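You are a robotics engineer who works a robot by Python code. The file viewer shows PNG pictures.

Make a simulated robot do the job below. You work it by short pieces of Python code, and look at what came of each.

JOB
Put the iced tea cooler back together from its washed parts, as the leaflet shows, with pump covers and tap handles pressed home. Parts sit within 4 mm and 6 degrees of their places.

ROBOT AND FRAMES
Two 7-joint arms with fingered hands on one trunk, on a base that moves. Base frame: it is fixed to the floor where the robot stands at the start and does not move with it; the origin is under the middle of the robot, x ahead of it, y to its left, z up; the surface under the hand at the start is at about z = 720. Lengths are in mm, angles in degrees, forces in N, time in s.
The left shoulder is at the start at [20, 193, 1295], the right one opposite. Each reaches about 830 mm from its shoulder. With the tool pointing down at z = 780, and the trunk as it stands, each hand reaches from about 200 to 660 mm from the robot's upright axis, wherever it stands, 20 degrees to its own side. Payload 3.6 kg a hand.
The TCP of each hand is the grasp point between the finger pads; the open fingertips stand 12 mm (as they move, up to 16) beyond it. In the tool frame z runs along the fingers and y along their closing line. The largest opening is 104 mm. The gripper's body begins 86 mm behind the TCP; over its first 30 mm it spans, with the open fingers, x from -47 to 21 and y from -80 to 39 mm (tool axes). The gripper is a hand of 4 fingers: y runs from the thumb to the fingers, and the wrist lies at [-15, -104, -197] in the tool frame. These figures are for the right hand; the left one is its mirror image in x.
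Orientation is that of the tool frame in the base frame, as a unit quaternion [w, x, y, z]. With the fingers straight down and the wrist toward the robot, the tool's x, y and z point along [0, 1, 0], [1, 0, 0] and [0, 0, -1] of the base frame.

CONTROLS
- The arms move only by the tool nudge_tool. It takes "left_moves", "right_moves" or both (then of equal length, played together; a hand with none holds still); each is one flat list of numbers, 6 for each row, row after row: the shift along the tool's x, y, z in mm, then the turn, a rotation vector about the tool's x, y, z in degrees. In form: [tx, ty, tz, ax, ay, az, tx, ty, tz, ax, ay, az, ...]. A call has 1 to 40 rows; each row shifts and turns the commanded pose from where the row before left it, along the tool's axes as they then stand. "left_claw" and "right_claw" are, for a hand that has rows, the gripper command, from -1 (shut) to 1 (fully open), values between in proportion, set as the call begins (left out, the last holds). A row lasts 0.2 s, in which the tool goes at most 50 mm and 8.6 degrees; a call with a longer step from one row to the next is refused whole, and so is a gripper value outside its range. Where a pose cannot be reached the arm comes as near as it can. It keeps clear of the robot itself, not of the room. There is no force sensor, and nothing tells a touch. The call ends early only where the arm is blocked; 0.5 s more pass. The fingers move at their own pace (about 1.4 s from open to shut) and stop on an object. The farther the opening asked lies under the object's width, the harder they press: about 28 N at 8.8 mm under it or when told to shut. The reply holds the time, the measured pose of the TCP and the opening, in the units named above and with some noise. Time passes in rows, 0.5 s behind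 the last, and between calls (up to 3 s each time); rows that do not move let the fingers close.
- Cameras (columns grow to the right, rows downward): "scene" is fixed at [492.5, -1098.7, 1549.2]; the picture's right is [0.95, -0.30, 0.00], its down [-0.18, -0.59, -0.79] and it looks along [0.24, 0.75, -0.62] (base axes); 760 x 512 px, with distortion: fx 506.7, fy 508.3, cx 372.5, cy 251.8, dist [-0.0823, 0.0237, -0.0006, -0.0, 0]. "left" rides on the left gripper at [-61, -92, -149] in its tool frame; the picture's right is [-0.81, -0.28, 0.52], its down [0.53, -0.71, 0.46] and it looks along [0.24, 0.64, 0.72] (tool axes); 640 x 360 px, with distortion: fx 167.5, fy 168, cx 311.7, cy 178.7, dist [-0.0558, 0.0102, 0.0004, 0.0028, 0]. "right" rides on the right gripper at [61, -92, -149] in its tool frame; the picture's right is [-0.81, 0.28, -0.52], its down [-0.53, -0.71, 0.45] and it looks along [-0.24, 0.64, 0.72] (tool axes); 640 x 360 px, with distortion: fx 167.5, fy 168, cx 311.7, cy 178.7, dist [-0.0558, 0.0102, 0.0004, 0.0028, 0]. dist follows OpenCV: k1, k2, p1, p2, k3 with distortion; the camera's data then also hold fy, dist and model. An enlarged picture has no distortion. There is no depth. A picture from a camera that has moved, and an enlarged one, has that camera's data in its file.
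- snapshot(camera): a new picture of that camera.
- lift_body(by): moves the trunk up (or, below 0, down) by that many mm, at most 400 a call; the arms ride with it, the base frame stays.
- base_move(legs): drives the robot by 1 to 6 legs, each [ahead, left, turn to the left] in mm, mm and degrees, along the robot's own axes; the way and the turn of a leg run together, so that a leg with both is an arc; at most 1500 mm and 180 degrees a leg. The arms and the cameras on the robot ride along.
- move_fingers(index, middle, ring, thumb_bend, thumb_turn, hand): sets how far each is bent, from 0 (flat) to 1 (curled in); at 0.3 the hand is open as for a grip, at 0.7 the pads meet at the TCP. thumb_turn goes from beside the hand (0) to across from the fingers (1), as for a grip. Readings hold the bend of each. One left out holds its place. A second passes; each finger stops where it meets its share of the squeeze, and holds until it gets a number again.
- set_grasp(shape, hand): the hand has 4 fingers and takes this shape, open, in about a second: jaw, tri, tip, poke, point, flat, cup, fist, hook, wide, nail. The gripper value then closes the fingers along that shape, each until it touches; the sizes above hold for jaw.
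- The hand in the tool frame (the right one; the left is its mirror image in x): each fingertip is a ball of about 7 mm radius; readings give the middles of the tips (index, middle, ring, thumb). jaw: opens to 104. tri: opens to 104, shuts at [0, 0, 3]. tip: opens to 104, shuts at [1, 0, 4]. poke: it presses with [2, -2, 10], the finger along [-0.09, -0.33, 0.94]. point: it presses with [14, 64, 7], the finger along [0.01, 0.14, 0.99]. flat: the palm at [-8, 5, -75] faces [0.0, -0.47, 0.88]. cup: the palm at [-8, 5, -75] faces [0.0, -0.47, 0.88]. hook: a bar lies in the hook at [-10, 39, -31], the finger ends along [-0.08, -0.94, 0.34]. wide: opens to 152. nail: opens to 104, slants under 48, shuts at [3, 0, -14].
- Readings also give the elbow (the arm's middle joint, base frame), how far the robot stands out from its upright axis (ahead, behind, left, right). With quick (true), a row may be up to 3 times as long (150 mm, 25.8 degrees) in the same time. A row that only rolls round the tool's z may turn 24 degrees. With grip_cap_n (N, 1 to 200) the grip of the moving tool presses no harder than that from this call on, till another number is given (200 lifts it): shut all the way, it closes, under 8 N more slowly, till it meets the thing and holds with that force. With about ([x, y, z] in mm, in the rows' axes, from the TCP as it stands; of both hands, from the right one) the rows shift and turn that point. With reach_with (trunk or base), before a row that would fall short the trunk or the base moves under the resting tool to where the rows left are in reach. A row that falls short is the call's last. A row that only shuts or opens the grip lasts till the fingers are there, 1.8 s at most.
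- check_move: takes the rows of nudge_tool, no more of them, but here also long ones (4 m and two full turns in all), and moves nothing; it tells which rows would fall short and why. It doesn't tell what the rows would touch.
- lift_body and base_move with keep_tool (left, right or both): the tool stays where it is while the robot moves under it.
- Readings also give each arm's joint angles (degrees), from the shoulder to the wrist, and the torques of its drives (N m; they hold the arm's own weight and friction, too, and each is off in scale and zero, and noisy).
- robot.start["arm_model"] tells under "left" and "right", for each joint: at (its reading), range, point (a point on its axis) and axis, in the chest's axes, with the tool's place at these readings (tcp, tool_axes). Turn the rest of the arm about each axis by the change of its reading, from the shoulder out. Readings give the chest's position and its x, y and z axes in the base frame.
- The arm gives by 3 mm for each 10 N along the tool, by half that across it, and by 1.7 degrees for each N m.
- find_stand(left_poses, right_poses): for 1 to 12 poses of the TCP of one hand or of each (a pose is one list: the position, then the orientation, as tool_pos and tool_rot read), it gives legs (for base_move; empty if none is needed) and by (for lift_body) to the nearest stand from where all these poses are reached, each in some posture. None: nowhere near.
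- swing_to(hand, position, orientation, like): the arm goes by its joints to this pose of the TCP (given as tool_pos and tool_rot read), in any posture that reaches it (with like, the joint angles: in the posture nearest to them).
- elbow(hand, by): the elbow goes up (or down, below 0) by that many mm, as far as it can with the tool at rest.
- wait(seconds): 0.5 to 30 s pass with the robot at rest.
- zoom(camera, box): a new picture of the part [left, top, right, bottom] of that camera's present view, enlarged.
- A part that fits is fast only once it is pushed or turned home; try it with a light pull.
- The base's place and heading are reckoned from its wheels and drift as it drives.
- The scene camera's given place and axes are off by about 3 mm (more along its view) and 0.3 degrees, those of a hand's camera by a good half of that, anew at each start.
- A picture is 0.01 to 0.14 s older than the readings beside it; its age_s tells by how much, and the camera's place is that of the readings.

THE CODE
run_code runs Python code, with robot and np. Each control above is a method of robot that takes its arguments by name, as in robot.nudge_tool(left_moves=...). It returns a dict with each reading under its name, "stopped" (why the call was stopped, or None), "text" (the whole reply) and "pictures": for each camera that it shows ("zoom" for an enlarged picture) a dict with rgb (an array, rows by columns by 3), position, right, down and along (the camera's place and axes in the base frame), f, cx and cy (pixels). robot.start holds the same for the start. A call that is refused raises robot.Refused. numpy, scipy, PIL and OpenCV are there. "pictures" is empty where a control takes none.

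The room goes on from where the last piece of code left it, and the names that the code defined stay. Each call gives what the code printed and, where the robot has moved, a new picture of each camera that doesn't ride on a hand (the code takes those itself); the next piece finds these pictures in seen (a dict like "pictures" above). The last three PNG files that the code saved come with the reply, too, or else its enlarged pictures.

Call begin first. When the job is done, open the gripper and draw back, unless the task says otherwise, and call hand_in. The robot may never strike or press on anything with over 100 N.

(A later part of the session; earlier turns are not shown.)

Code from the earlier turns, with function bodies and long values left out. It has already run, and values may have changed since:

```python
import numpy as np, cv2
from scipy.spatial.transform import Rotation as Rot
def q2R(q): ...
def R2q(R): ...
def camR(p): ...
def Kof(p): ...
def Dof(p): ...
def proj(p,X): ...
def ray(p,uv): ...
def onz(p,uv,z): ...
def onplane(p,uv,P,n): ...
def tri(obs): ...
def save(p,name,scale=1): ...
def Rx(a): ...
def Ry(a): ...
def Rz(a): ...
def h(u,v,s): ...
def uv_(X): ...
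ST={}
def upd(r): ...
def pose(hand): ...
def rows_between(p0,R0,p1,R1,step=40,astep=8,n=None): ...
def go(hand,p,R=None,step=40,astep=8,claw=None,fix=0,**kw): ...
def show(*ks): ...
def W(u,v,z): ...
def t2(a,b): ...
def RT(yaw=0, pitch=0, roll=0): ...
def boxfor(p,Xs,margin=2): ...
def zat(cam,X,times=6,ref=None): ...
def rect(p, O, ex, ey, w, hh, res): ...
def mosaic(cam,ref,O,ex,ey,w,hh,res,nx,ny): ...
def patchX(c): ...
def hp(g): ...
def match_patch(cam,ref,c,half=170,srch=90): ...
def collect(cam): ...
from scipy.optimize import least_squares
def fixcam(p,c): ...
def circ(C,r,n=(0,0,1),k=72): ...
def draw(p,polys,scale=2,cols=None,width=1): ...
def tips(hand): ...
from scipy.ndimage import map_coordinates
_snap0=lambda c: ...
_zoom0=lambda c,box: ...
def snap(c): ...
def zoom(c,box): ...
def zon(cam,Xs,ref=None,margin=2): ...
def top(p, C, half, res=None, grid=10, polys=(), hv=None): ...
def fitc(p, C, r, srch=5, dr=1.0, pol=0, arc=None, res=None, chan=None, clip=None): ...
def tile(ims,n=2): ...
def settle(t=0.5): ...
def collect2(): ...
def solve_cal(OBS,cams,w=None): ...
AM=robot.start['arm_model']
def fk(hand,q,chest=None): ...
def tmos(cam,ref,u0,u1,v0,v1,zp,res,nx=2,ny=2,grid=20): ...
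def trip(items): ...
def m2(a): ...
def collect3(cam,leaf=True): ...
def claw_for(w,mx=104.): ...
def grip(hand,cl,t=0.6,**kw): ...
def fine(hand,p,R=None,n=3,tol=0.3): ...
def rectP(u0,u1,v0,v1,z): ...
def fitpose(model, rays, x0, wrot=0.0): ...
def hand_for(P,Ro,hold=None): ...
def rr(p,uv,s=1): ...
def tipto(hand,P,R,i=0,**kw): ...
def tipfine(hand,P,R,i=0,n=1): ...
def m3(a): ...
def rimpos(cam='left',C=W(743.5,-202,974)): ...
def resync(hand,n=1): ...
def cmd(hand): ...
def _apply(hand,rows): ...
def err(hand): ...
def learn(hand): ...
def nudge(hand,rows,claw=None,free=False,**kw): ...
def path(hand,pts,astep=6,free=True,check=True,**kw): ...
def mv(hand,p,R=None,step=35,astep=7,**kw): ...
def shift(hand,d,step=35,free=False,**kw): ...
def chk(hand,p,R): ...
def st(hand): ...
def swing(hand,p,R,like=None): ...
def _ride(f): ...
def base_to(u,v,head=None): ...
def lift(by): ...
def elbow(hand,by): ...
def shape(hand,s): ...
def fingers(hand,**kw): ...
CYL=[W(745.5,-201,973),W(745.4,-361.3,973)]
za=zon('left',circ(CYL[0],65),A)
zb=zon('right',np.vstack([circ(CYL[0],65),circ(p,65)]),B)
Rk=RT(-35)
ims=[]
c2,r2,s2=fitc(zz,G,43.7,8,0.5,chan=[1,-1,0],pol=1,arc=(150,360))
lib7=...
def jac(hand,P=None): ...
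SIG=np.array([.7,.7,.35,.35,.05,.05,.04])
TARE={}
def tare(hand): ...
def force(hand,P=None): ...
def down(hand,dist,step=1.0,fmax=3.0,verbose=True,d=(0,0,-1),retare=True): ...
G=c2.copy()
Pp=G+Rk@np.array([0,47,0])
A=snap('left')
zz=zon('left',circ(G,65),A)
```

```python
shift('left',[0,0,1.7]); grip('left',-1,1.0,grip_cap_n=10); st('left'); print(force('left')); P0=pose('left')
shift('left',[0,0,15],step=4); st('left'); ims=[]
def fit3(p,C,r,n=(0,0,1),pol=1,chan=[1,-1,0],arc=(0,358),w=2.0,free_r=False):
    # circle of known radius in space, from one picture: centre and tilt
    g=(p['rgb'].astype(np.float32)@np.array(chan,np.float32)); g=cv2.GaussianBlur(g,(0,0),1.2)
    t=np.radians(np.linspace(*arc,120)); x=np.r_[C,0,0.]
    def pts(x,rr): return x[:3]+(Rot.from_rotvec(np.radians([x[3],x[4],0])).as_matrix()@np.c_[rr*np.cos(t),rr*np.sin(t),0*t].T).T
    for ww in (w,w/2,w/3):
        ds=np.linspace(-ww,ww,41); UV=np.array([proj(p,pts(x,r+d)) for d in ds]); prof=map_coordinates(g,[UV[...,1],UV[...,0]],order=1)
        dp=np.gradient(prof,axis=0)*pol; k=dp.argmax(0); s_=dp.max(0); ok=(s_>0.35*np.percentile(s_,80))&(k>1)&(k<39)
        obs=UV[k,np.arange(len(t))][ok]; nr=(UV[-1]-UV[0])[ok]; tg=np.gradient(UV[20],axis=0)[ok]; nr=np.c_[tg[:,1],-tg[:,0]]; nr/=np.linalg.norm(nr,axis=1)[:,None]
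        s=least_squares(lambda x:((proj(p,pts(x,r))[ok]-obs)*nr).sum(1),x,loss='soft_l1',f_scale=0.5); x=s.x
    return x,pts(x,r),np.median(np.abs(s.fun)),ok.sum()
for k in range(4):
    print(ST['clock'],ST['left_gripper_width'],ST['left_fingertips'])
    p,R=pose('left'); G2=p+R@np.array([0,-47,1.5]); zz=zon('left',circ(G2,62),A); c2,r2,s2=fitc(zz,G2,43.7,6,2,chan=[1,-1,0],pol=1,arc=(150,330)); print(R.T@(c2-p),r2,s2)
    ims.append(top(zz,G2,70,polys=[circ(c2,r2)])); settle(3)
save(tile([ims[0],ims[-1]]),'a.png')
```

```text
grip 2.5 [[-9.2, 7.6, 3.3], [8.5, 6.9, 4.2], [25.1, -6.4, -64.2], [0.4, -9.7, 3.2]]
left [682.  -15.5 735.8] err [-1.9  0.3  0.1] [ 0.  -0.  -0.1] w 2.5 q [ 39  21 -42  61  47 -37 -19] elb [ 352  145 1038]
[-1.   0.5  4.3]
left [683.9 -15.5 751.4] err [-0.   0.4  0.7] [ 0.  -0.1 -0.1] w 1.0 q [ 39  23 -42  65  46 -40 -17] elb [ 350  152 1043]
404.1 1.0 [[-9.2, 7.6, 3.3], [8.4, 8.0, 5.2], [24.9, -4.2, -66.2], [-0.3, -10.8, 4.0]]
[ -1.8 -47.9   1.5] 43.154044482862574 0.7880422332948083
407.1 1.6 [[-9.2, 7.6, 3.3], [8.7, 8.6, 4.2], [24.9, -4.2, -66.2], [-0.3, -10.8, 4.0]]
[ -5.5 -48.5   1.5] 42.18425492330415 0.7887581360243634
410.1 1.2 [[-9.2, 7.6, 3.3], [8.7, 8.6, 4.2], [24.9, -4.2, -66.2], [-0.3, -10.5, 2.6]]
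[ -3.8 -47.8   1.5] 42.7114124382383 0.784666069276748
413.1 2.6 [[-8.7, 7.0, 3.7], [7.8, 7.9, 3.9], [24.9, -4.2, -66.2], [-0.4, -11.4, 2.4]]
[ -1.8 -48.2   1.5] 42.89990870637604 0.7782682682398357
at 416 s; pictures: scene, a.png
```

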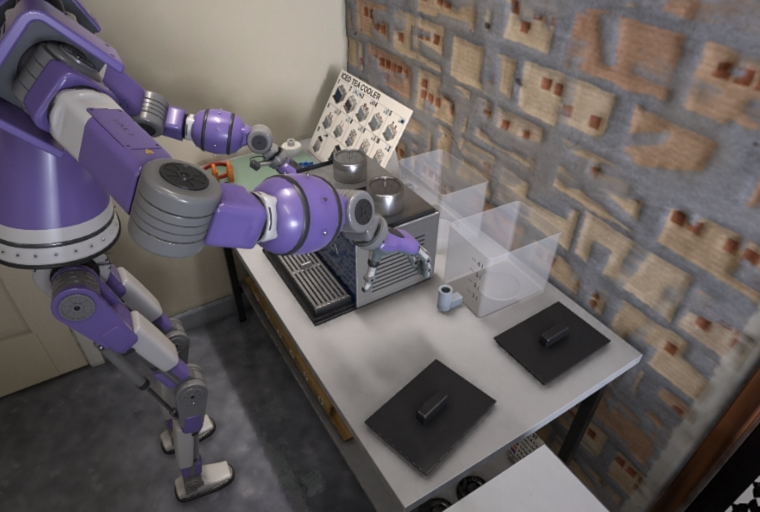

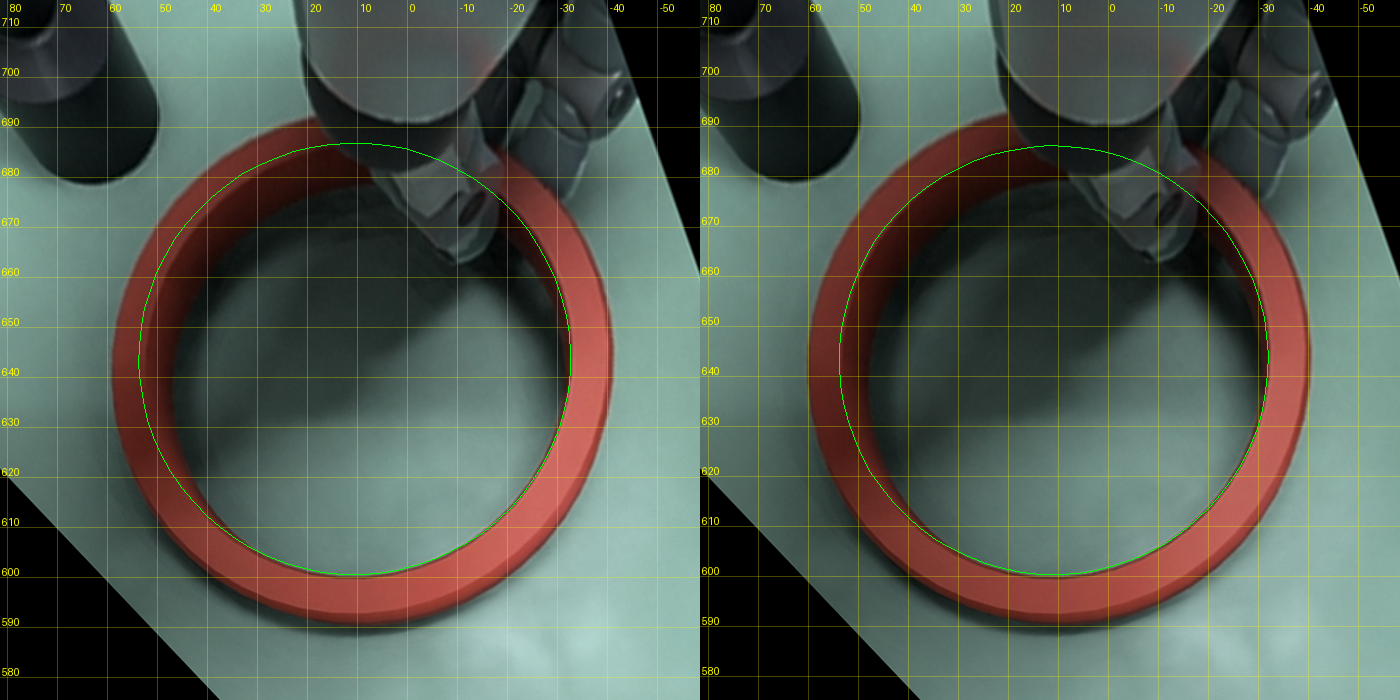

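```python
off=np.array([-1,-48,2.]); 
mv('right',W(680,-560,1060),RT(20)); mv('right',W(720,-480,1050),RT(50))
path('left',[(W(650,10,800)-Rk@off,Rk,15),(W(650,10,1020)-Rk@off,Rk,35)]); print(ST['left_fingertips'])
path('left',[(W(745.5,-201,1020)-Rk@off,Rk,30),(W(745.5,-201,995)-Rk@off,Rk,8)]); st('left'); print(ST['left_fingertips'])
def look_ring(C):
    A=snap('left'); B=snap('right'); p,R=pose('left'); G2=p+R@off
    za=zon('left',np.vstack([circ(C,50),circ(G2,56)]),A); zb=zon('right',np.vstack([circ(C,65),circ(G2,65)]),B)
    x,P,e,n=fit3(za,G2,43.7,w=4,arc=(100,330)); print('ring',uv_(x[:3]),x[3:],round(e,2),n)
    c,r_,s=fitc(za,C,40.3,4,0); print('cyl',uv_(c),s)
    save(tile([draw(za,[P,circ(c,40.3)],1.5),draw(zb,[P,circ(c,40.3)],1.5)],1),'a.png'); return x,c
x,c=look_ring(CYL[0])
```

```text
[[-9.7, 8.3, 4.0], [9.2, 7.6, 4.7], [24.9, -4.2, -66.2], [-0.6, -11.3, 2.7]]
left [ 786.5 -227.3  995.4] err [ 1.   0.4 -1.5] [-0.   0.  -0.1] w 1.9 q [ 75  -1 -54  53  42 -62   8] elb [ 482   21 1171]
[[-9.7, 8.3, 4.0], [9.2, 7.6, 4.7], [24.9, -4.2, -66.2], [1.0, -9.9, 2.5]]
ring [ 750.3 -200.6  982.3] [-4.5  0.5] 0.28 104
cyl [ 746.4 -200.5  973. ] 0.4308234755637523
at 425 s; pictures: scene, a.png
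```

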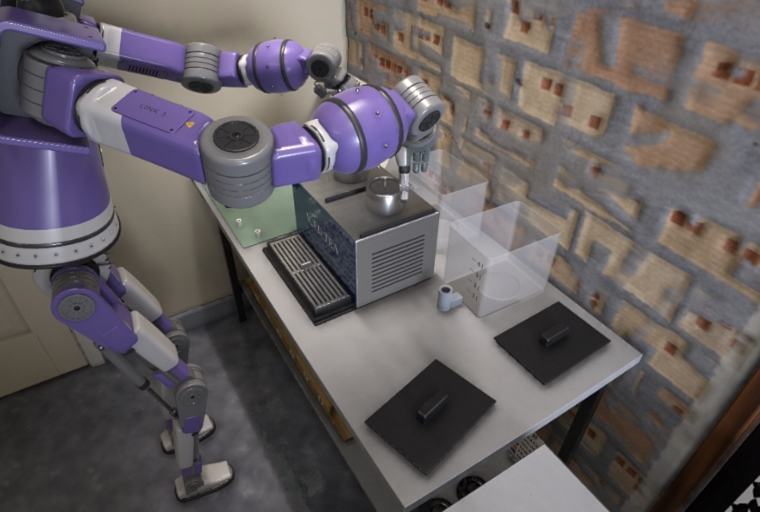

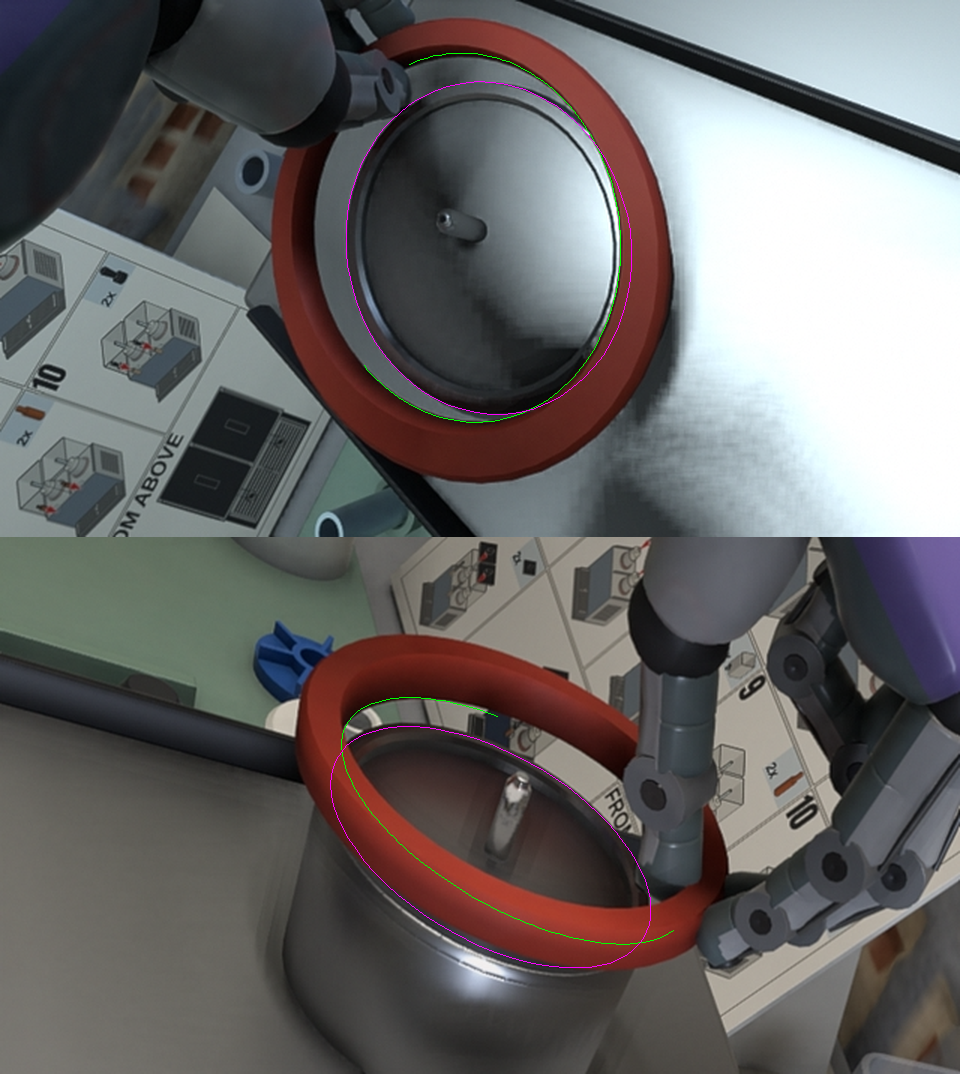

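```python
def look_ring(C,dz=0):
    global za,zb
    A=snap('left'); B=snap('right'); p,R=pose('left'); G2=p+R@off+[0,0,dz]
    za=zon('left',np.vstack([circ(C,50),circ(G2,56)]),A); zb=zon('right',np.vstack([circ(C,65),circ(G2,65)]),B)
    G3=np.r_[C[:2],G2[2]]; print('ring plane',G2[2],'cams',uv_(za['position']),uv_(zb['position']))
    save(tile([top(za,G3,62,polys=[circ(G3,43.7),circ(G3,50.5)]),top(zb,G3,62,polys=[circ(G3,43.7),circ(G3,50.5)]),top(za,C,62,polys=[circ(C,40)]),top(zb,C,62,polys=[circ(C,40)])]),'a.png')
look_ring(CYL[0])
```

```text
ring plane 993.4 cams [ 678.6 -222.2 1147. ] [ 614.6 -512.6 1201.1]
at 425 s; pictures: a.png
```

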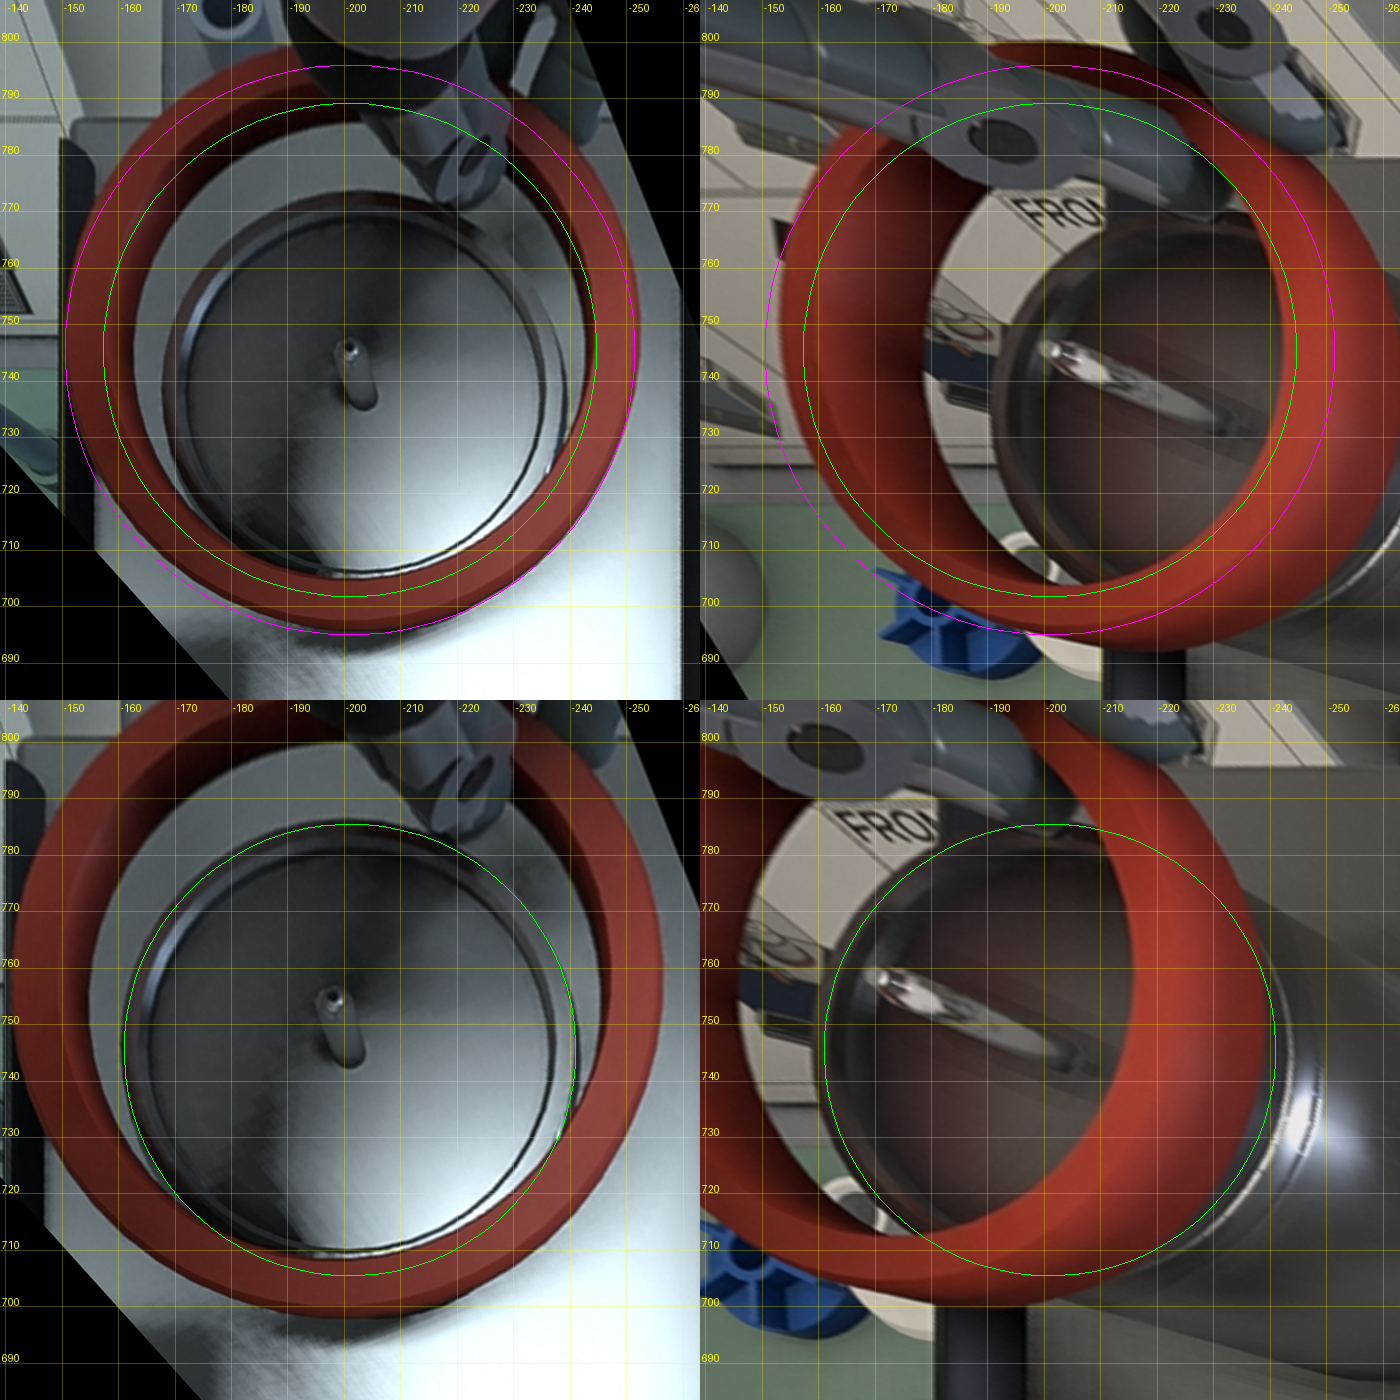

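```python
shift('left',W(-2.3,0.3,0),step=1.2); down('left',13,2,2.0)
look_ring(CYL[0],-2)
```

```text
cmd z 994.9 z 996.3 err [1.4 0.7 1.4] F [-0.7  0.5  0.6]
  cmd z 992.9 z 993.0 err [0.  0.2 0.1] F [-0.3  0.3  0.2]
  cmd z 990.9 z 990.1 err [-0.8 -0.1 -0.8] F [-0.6  0.7  0.6]
  cmd z 988.9 z 988.9 err [-0.6 -0.2  0. ] F [-0.8  0.7  1.1]
  cmd z 986.9 z 986.9 err [-0.8  0.1  0. ] F [-0.3  0.3  0.1]
  cmd z 984.9 z 985.5 err [-1.  -0.4  0.6] F [-0.8  0.8  1.2]
  cmd z 983.9 z 984.1 err [-0.8 -0.5  0.2] F [0.  0.3 0.2]
ring plane 980.0443854311075 cams [ 674.6 -222.4 1135.5] [ 614.5 -512.7 1201.1]
at 430 s; pictures: scene, a.png
```

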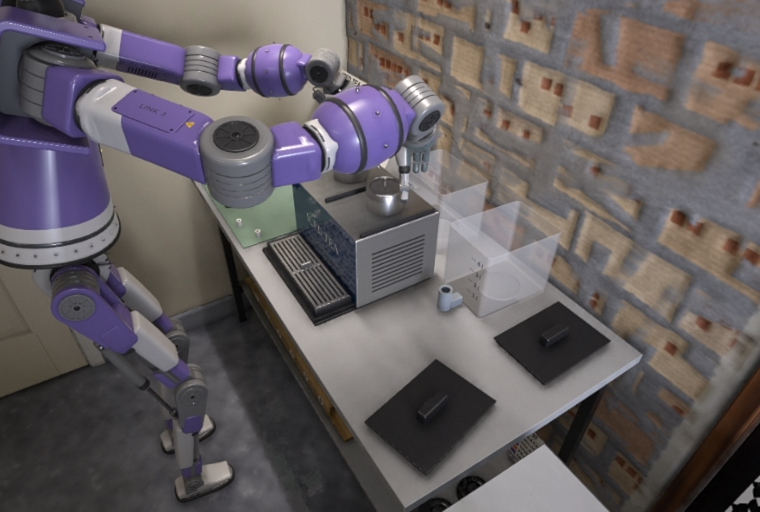

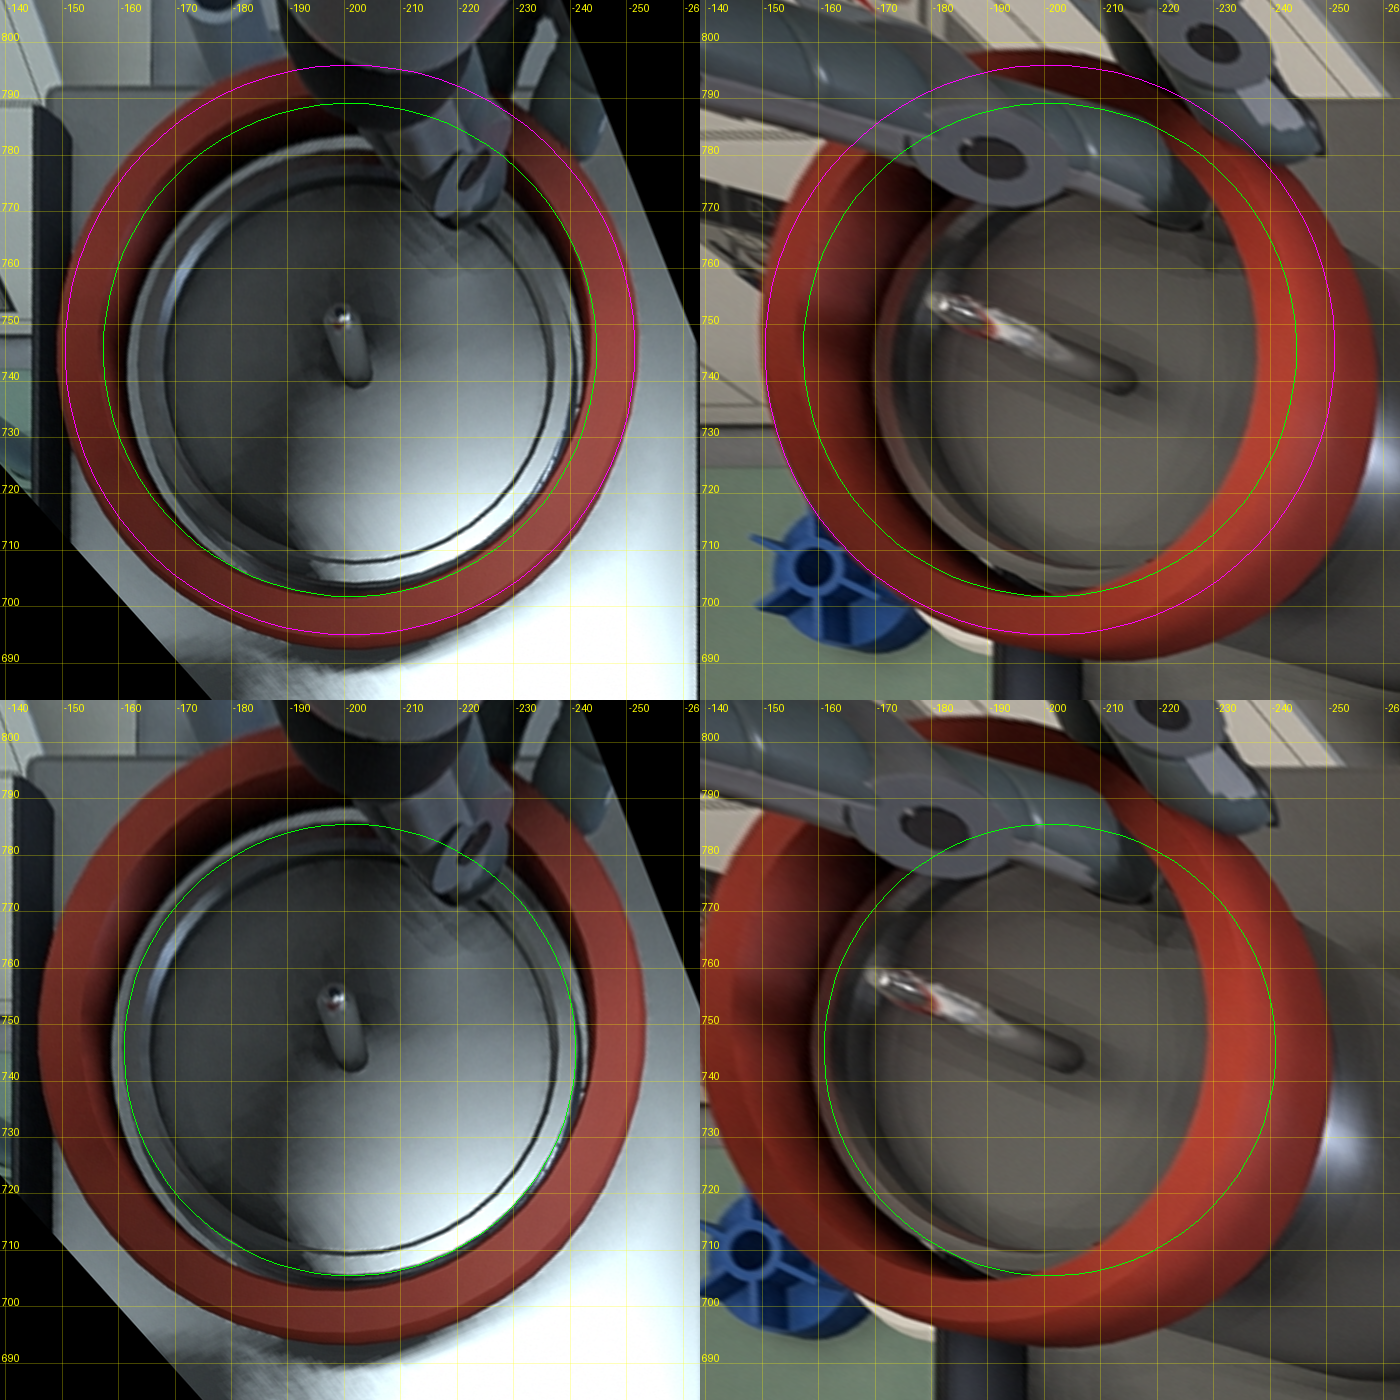

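```python
grip('left',claw_for(22),0.6); shift('left',[0,0,45],step=15)
def look_seat(C,zp,half=62):
    global za,zb
    A=snap('left'); B=snap('right'); G3=np.r_[C[:2],zp]
    pts=np.vstack([circ(C,50),circ(G3,60)])
    za=zon('left',pts,A); zb=zon('right',pts,B)
    save(tile([za['rgb'],zb['rgb']],1),'a.png',1.5)
look_seat(CYL[0],925)
```

```text
grip 20.4 [[-9.5, 17.6, 3.3], [9.4, 18.0, 4.3], [25.1, -6.5, -56.8], [-0.2, -19.8, 2.9]]
at 433 s; pictures: scene, a.png
```

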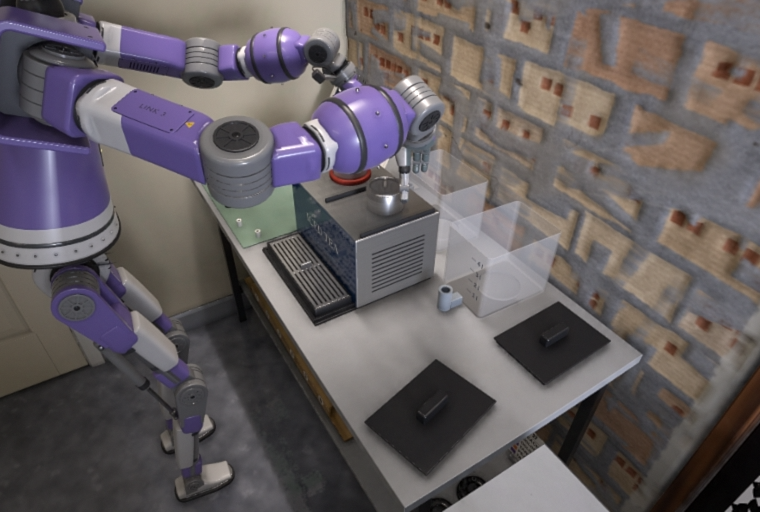

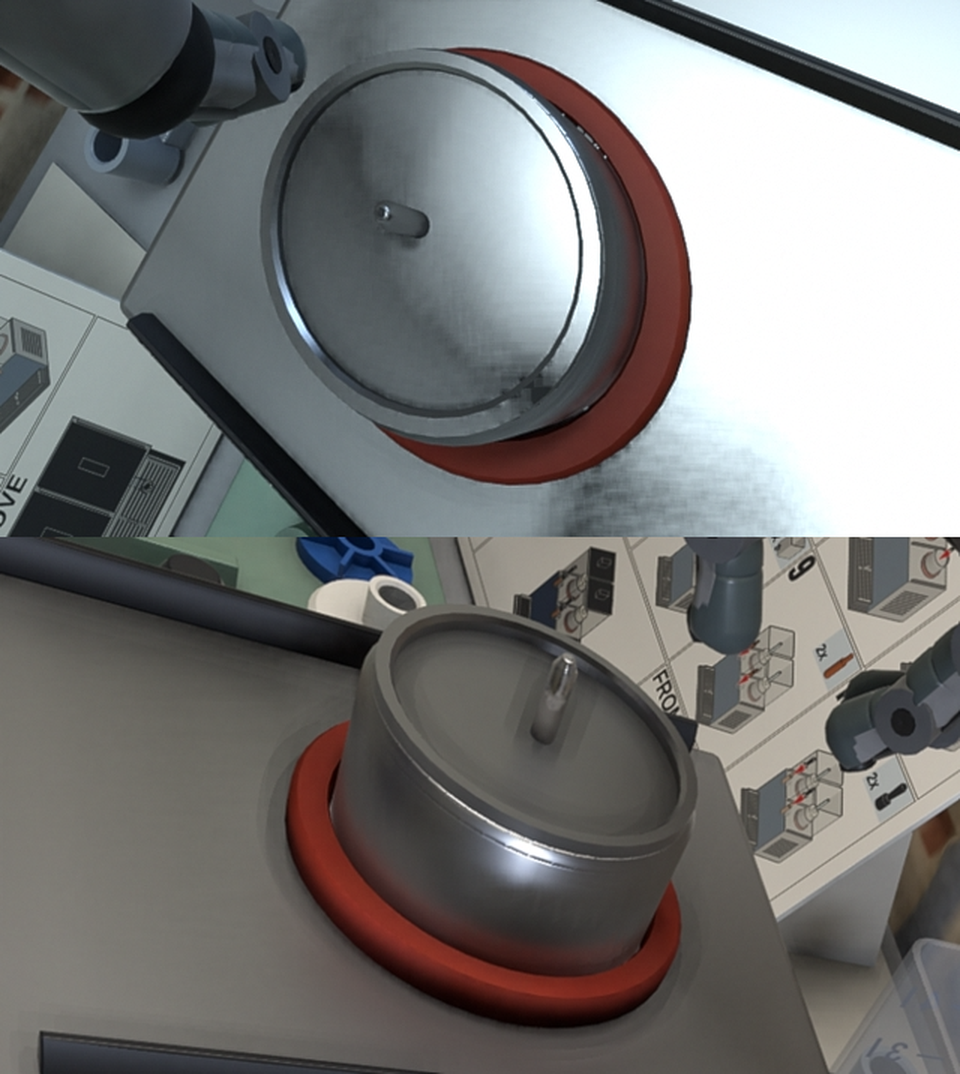

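```python
Rk=RT(10); G=W(539.8,354,735)
path('left',[(W(700,0,1030),RT(-25),35),(W(620,250,920),Rk,35)]); st('left'); print(ST['stands out'])
mv('left',G+Rk@np.array([0,47,0])+[0,0,95],Rk,step=25); st('left'); print(ST['stands out'])
A=snap('left'); zz=zon('left',circ(G,65),A); c2,r2,s2=fitc(zz,G,43.7,6,0.5,chan=[1,-1,0],pol=1,arc=(120,330)); print(uv_(c2),r2,s2)
save(top(zz,G,70,polys=[circ(c2,r2)]),'a.png')
```

```text
left [620.9 248.5 919.7] err [ 0.8 -1.4 -0.3] [ 0.1  0.1 -0.1] w 20.7 q [ 22  69 -28 105  40 -51  45] elb [ 247  339 1176]
[622.0, 260.0, 551.0, 528.0]
left [585.  363.1 832.7] err [-1.   0.8  2.5] [-0.  -0.  -0.3] w 20.7 q [ 16  71 -33  81  56 -25  25] elb [ 232  341 1178]
[622.0, 260.0, 581.0, 528.0]
[537.9 354.  735. ] 41.68145981422061 0.7724588081915245
at 439 s; pictures: scene, a.png
```

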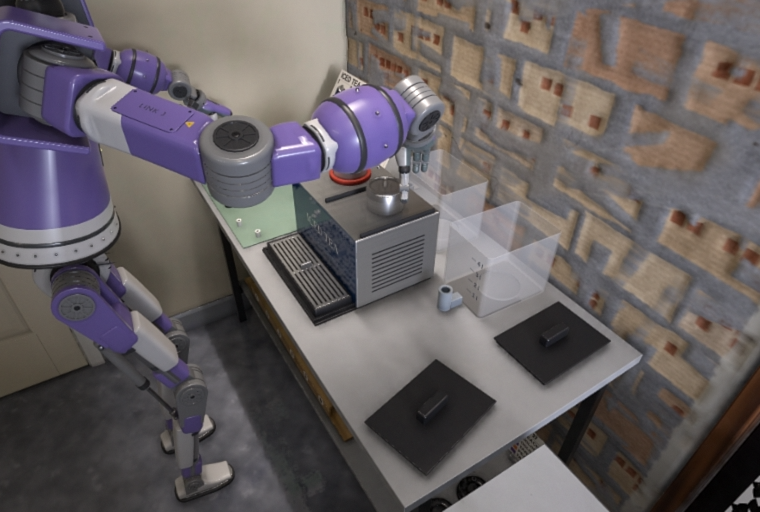

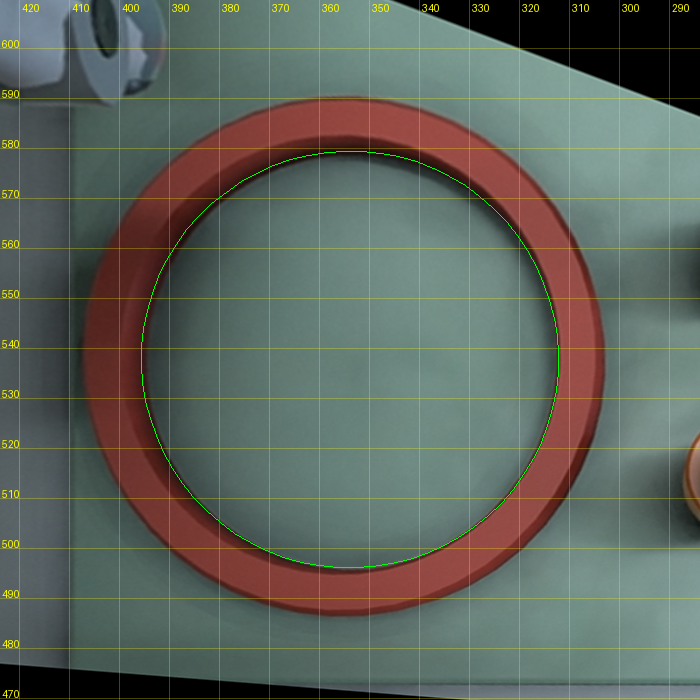

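```python
elbow('left',-90); print(ST['stands out'])
G=W(538.8,355.6,735); Pp=G+Rk@np.array([0,47,0])
mv('left',Pp+[0,0,25],Rk,step=15); mv('left',Pp+[0,0,5],Rk,step=5); st('left'); print(ST['stands out'])
down('left',9,1.5,3)
shift('left',[0,0,1.2]); grip('left',-1,1.0,grip_cap_n=10); st('left')
shift('left',[0,0,15],step=4); settle(2); print(ST['left_fingertips'])
p,R=pose('left'); G2=p+R@np.array([0,-47,1.5]); zz=zon('left',circ(G2,62)); save(top(zz,G2,70,polys=[circ(G2,43.7)]),'a.png')
```

```text
left [584.2 363.  834.5] err [-1.8  0.7  4.3] [-0.  -0.  -0.3] w 20.7 q [  5  51   3  81  51 -43   2] elb [ 202  297 1098]
[622.0, 260.0, 556.0, 528.0]
left [584.8 365.3 742.5] err [-0.2  1.4  2.3] [-0.1  0.1  0.2] w 20.7 q [ 15  43  -5  60  56 -32 -13] elb [ 240  263 1066]
[622.0, 260.0, 564.0, 528.0]
  cmd z 738.7 z 740.7 err [1.1 1.4 2. ] F [-0.6  0.5  0.5]
  cmd z 737.2 z 738.5 err [-1.5  0.7  1.3] F [-0.2  0.1  0. ]
  cmd z 735.7 z 738.5 err [-0.7  1.1  2.8] F [-0.7  0.3  0.6]
  cmd z 734.2 z 736.8 err [0.9 0.2 2.6] F [-0.2  0.3  1.3]
  cmd z 732.7 z 737.0 err [ 0.6 -0.9  4.3] F [0.1 0.9 1.4]
  cmd z 731.2 z 737.8 err [ 0.2 -0.2  6.6] F [ 0.  -0.2  5.1]
grip 4.1 [[-9.0, 6.9, 2.4], [8.3, 6.7, 3.0], [25.3, -5.6, -61.7], [-0.3, -10.6, 3.2]]
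left [584.9 365.  738.1] err [-0.2  1.2  5.7] [-0.2  0.2  0.2] w 4.1 q [ 16  42  -6  58  57 -31 -15] elb [ 242  260 1065]
[[-9.4, 7.3, 4.2], [9.6, 7.0, 3.7], [25.4, -3.5, -65.8], [0.1, -11.9, 3.4]]
at 452 s; pictures: scene, a.png
```

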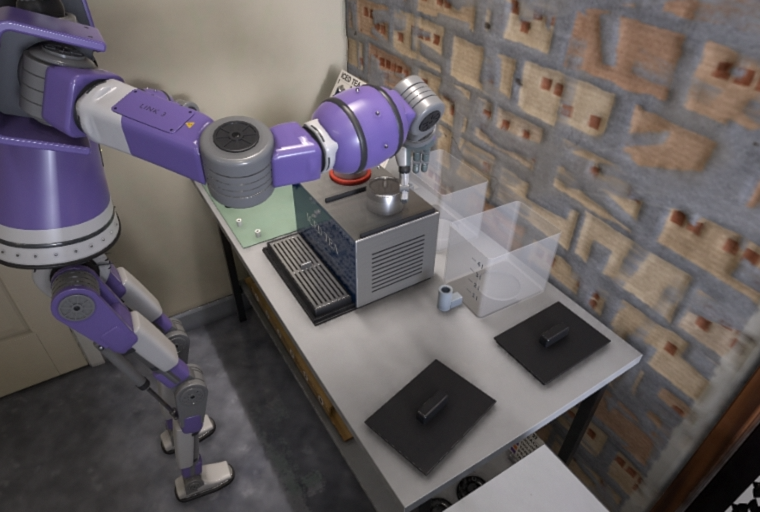

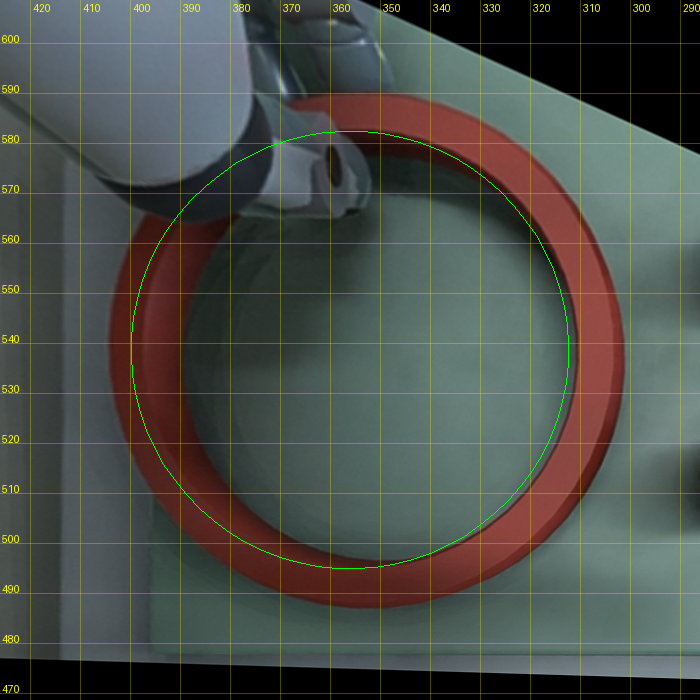

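```python
Rk=RT(-35); off=np.array([-1.5,-48,3.])
path('left',[(W(590,355,850),RT(10),15),(W(650,200,930),RT(-10),35),(W(740,-100,1035),Rk,35)]); print(ST['left_fingertips'])
base_to(175,-296); st('left'); st('right')
path('left',[(W(745.5,-361,1025)-Rk@off,Rk,30),(W(745.5,-361,1000)-Rk@off,Rk,8)]); st('left'); print(ST['left_fingertips'])
look_ring(CYL[1])
```

```text
[[-7.8, 8.6, 3.2], [9.1, 6.1, 3.1], [25.4, -3.5, -65.8], [-0.8, -12.2, 3.1]]
base [ 179.  -299.3] 13.4
left [ 743.  -261.3 1034.8] err [ 1.7 -0.7 -0.2] [ 0.1  0.  -0.1] w 2.9 q [ 62  16 -36  86  40 -81   3] elb [ 444  -38 1115]
right [ 722.7 -640.8 1048.2] err [-0.1 -0.7 -1.1] [-0.2 -0.   0. ] w 103.9 q [ 78  56 -59  68 100 -68 -46] elb [ 381 -741 1233]
left [ 786.4 -387.2 1004.3] err [0.6 0.1 1. ] [-0.   0.1 -0.2] w 3.2 q [ 75  -1 -52  54  41 -64   7] elb [ 479 -145 1169]
[[-9.3, 5.8, 2.3], [9.1, 6.1, 3.1], [25.4, -3.5, -65.8], [-0.1, -12.0, 2.7]]
ring plane 1001.3563287633983 cams [ 677.9 -382.6 1155.4] [ 619.  -673.  1200.5]
at 462 s; pictures: scene, a.png
```

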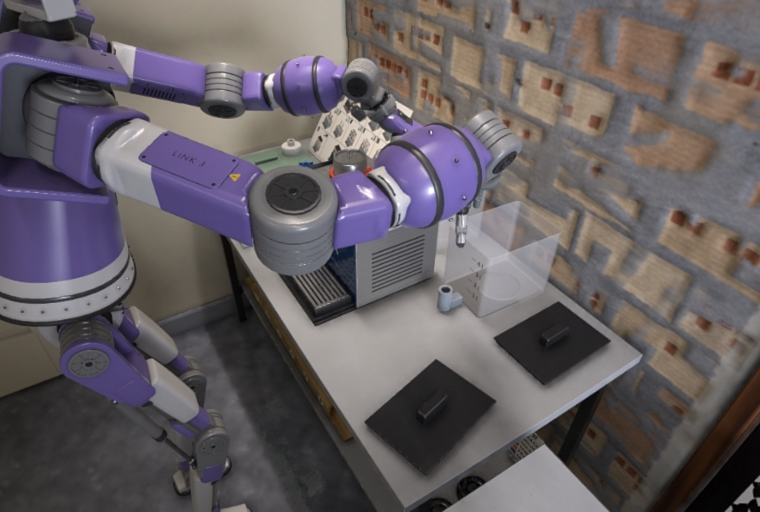

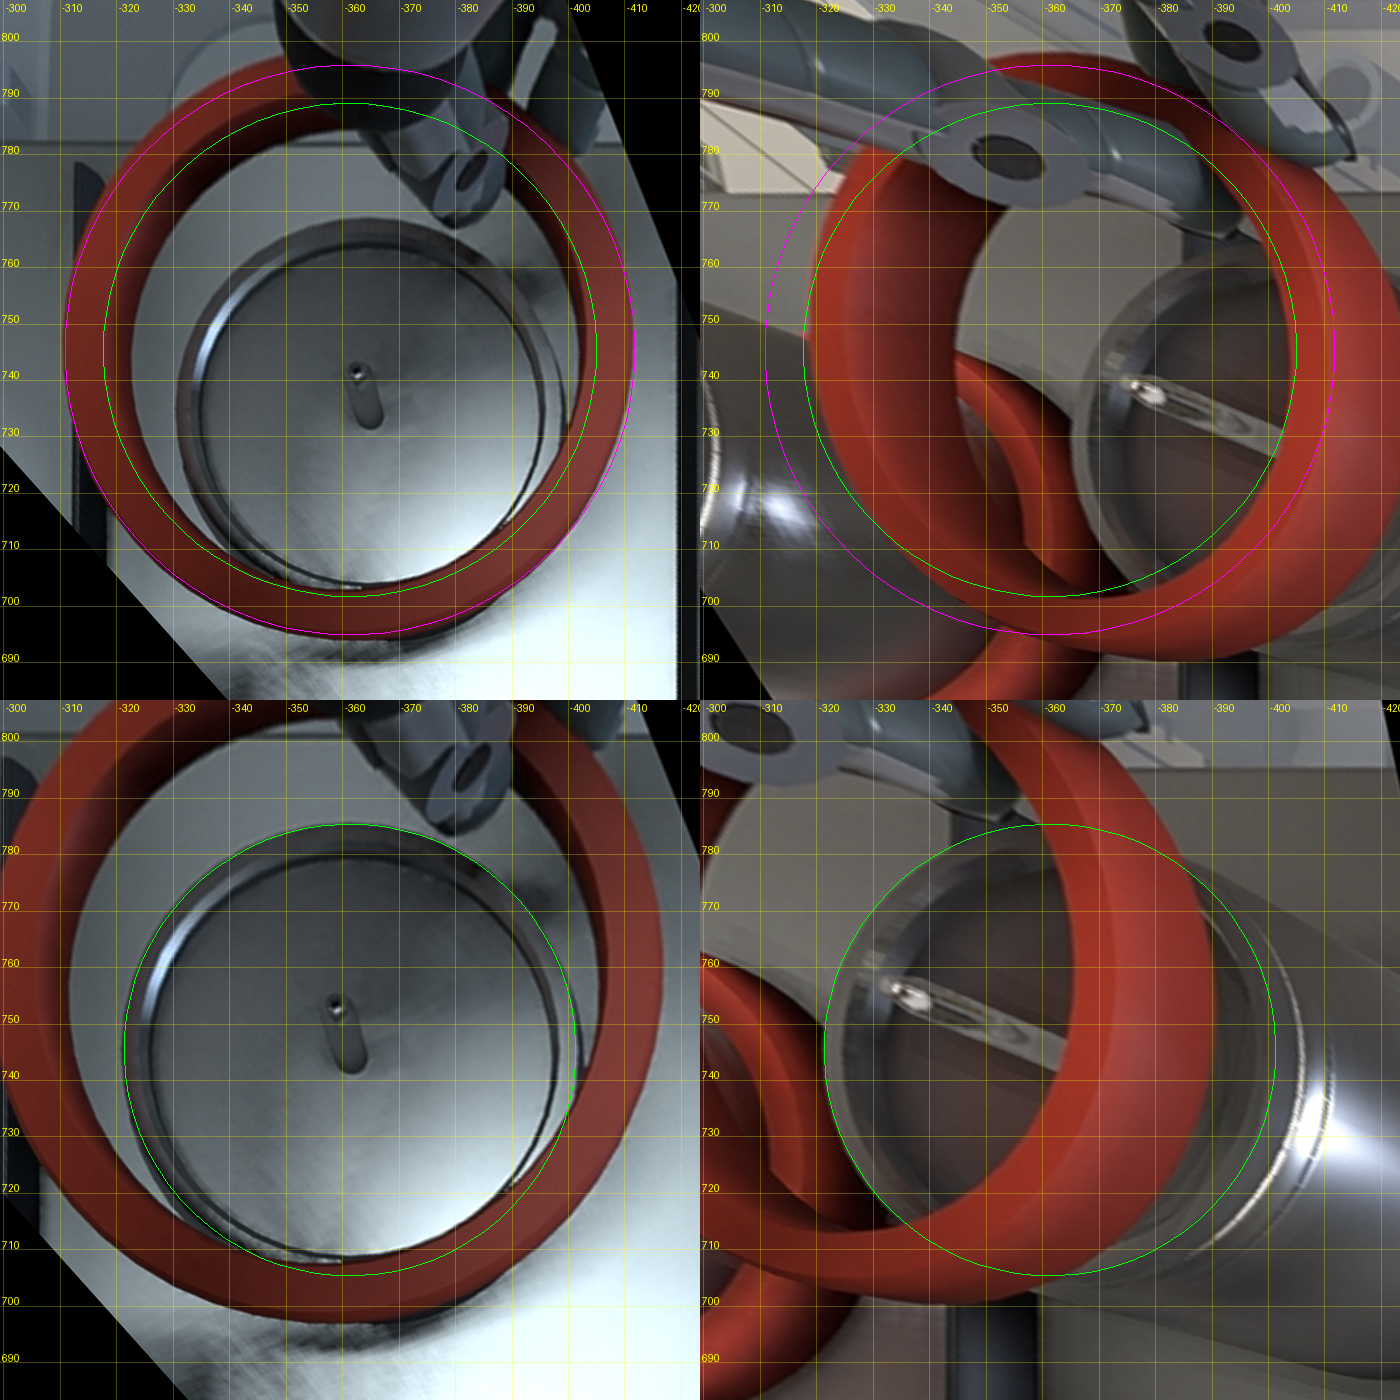

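```python
shift('left',W(-1.5,0.5,-6),step=2); down('left',13,2.6,2.5)
look_ring(CYL[1],-2)
```

```text
cmd z 994.7 z 994.1 err [ 0.4  1.2 -0.6] F [ 0.4 -0.  -0.5]
  cmd z 992.1 z 992.7 err [0.7 0.1 0.6] F [ 0.1 -0.1 -0.1]
  cmd z 989.5 z 987.9 err [ 1.2  0.2 -1.6] F [ 0.5 -0.5 -0.8]
  cmd z 986.9 z 986.4 err [ 0.6 -0.2 -0.5] F [ 0.3  0.1 -0.3]
  cmd z 984.3 z 985.1 err [1.7 1.  0.8] F [ 0.5 -0.8  0.5]
ring plane 980.1564517580973 cams [ 676.7 -381.4 1136.6] [ 618.8 -673.  1200.6]
at 467 s; pictures: scene, a.png
```

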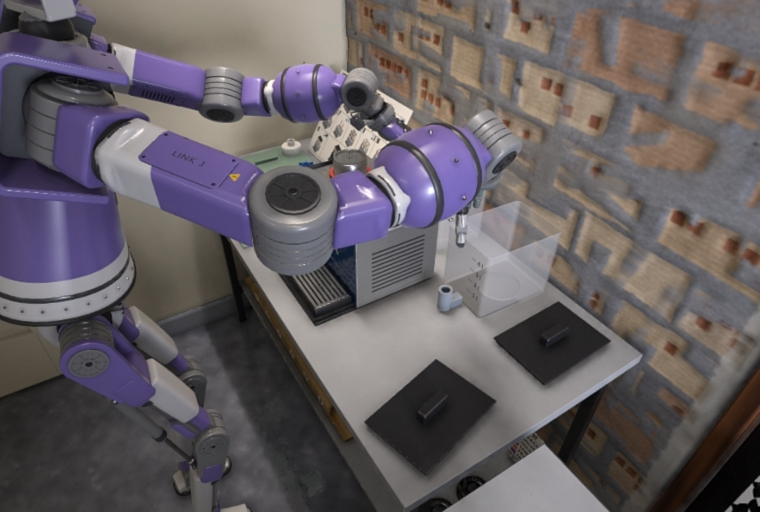

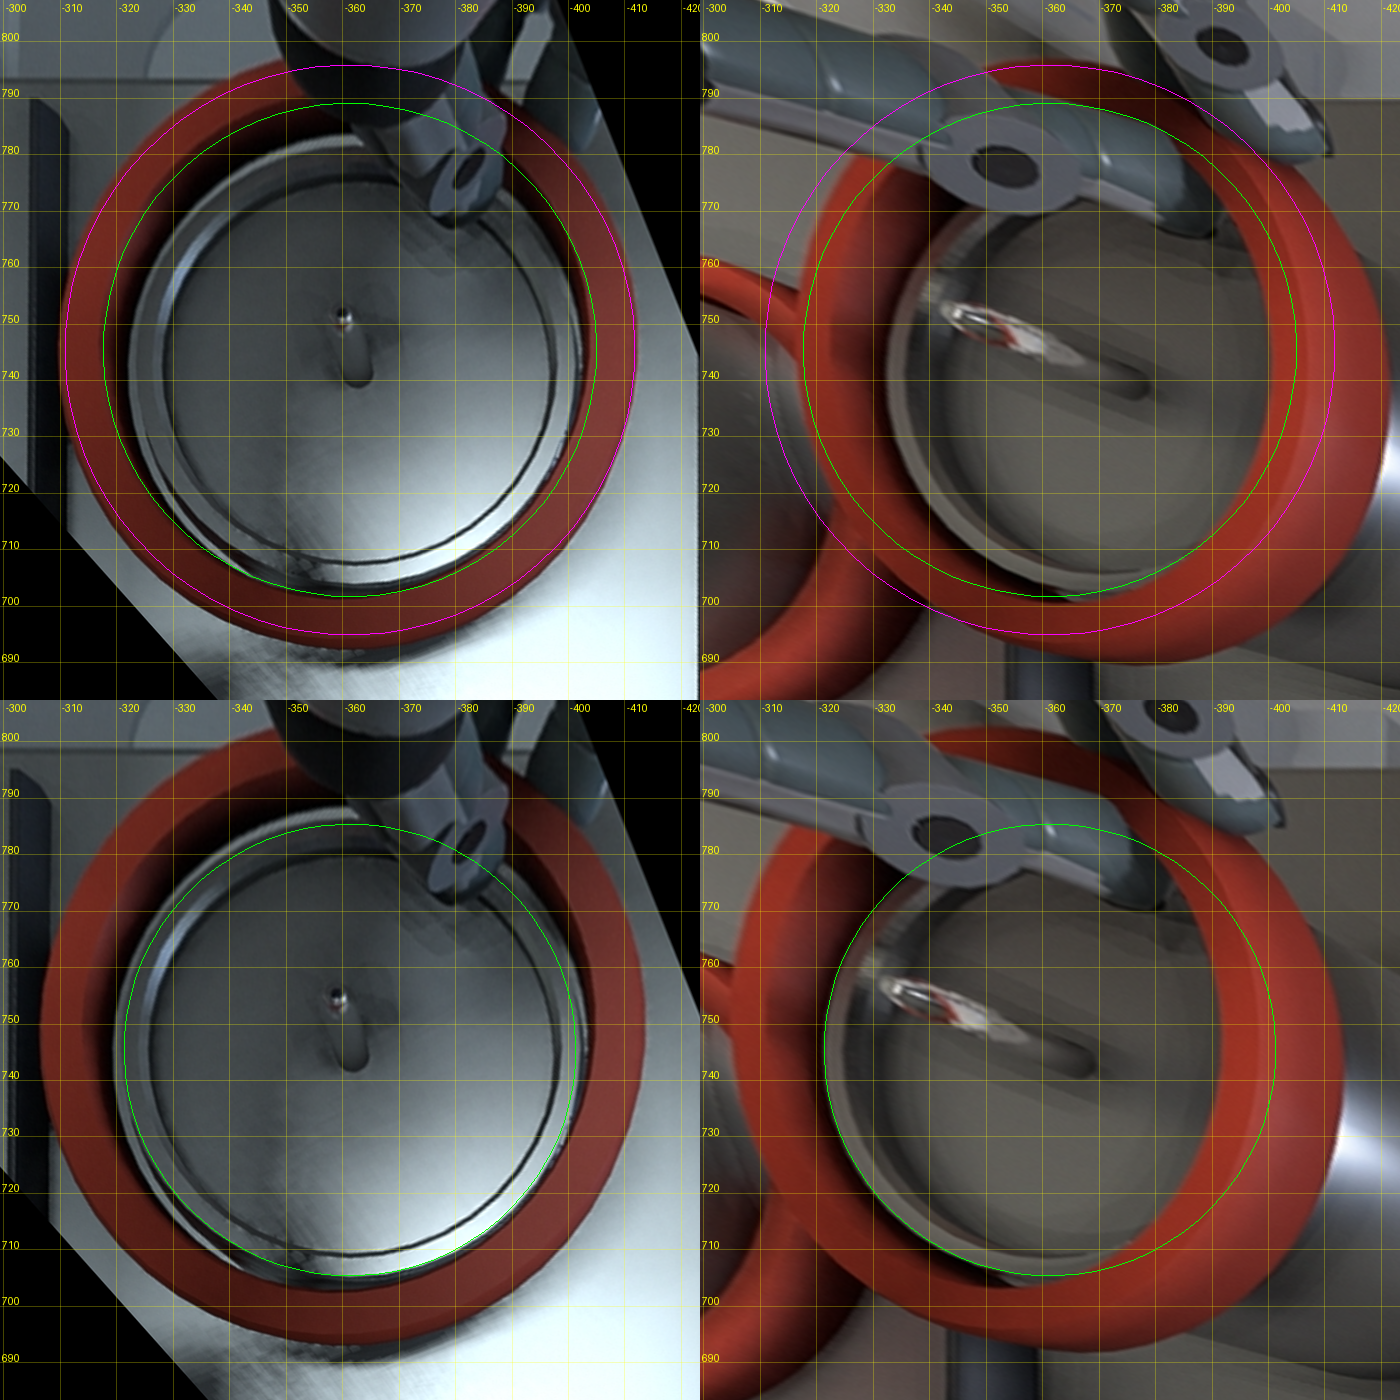

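```python
grip('left',claw_for(22),0.6); shift('left',[0,0,45],step=15); look_seat(CYL[1],925)
```

```text
grip 22.5 [[-8.3, 18.2, 3.8], [7.4, 17.8, 3.7], [25.1, -6.9, -56.5], [0.4, -20.3, 3.1]]
at 471 s; pictures: scene, a.png
```

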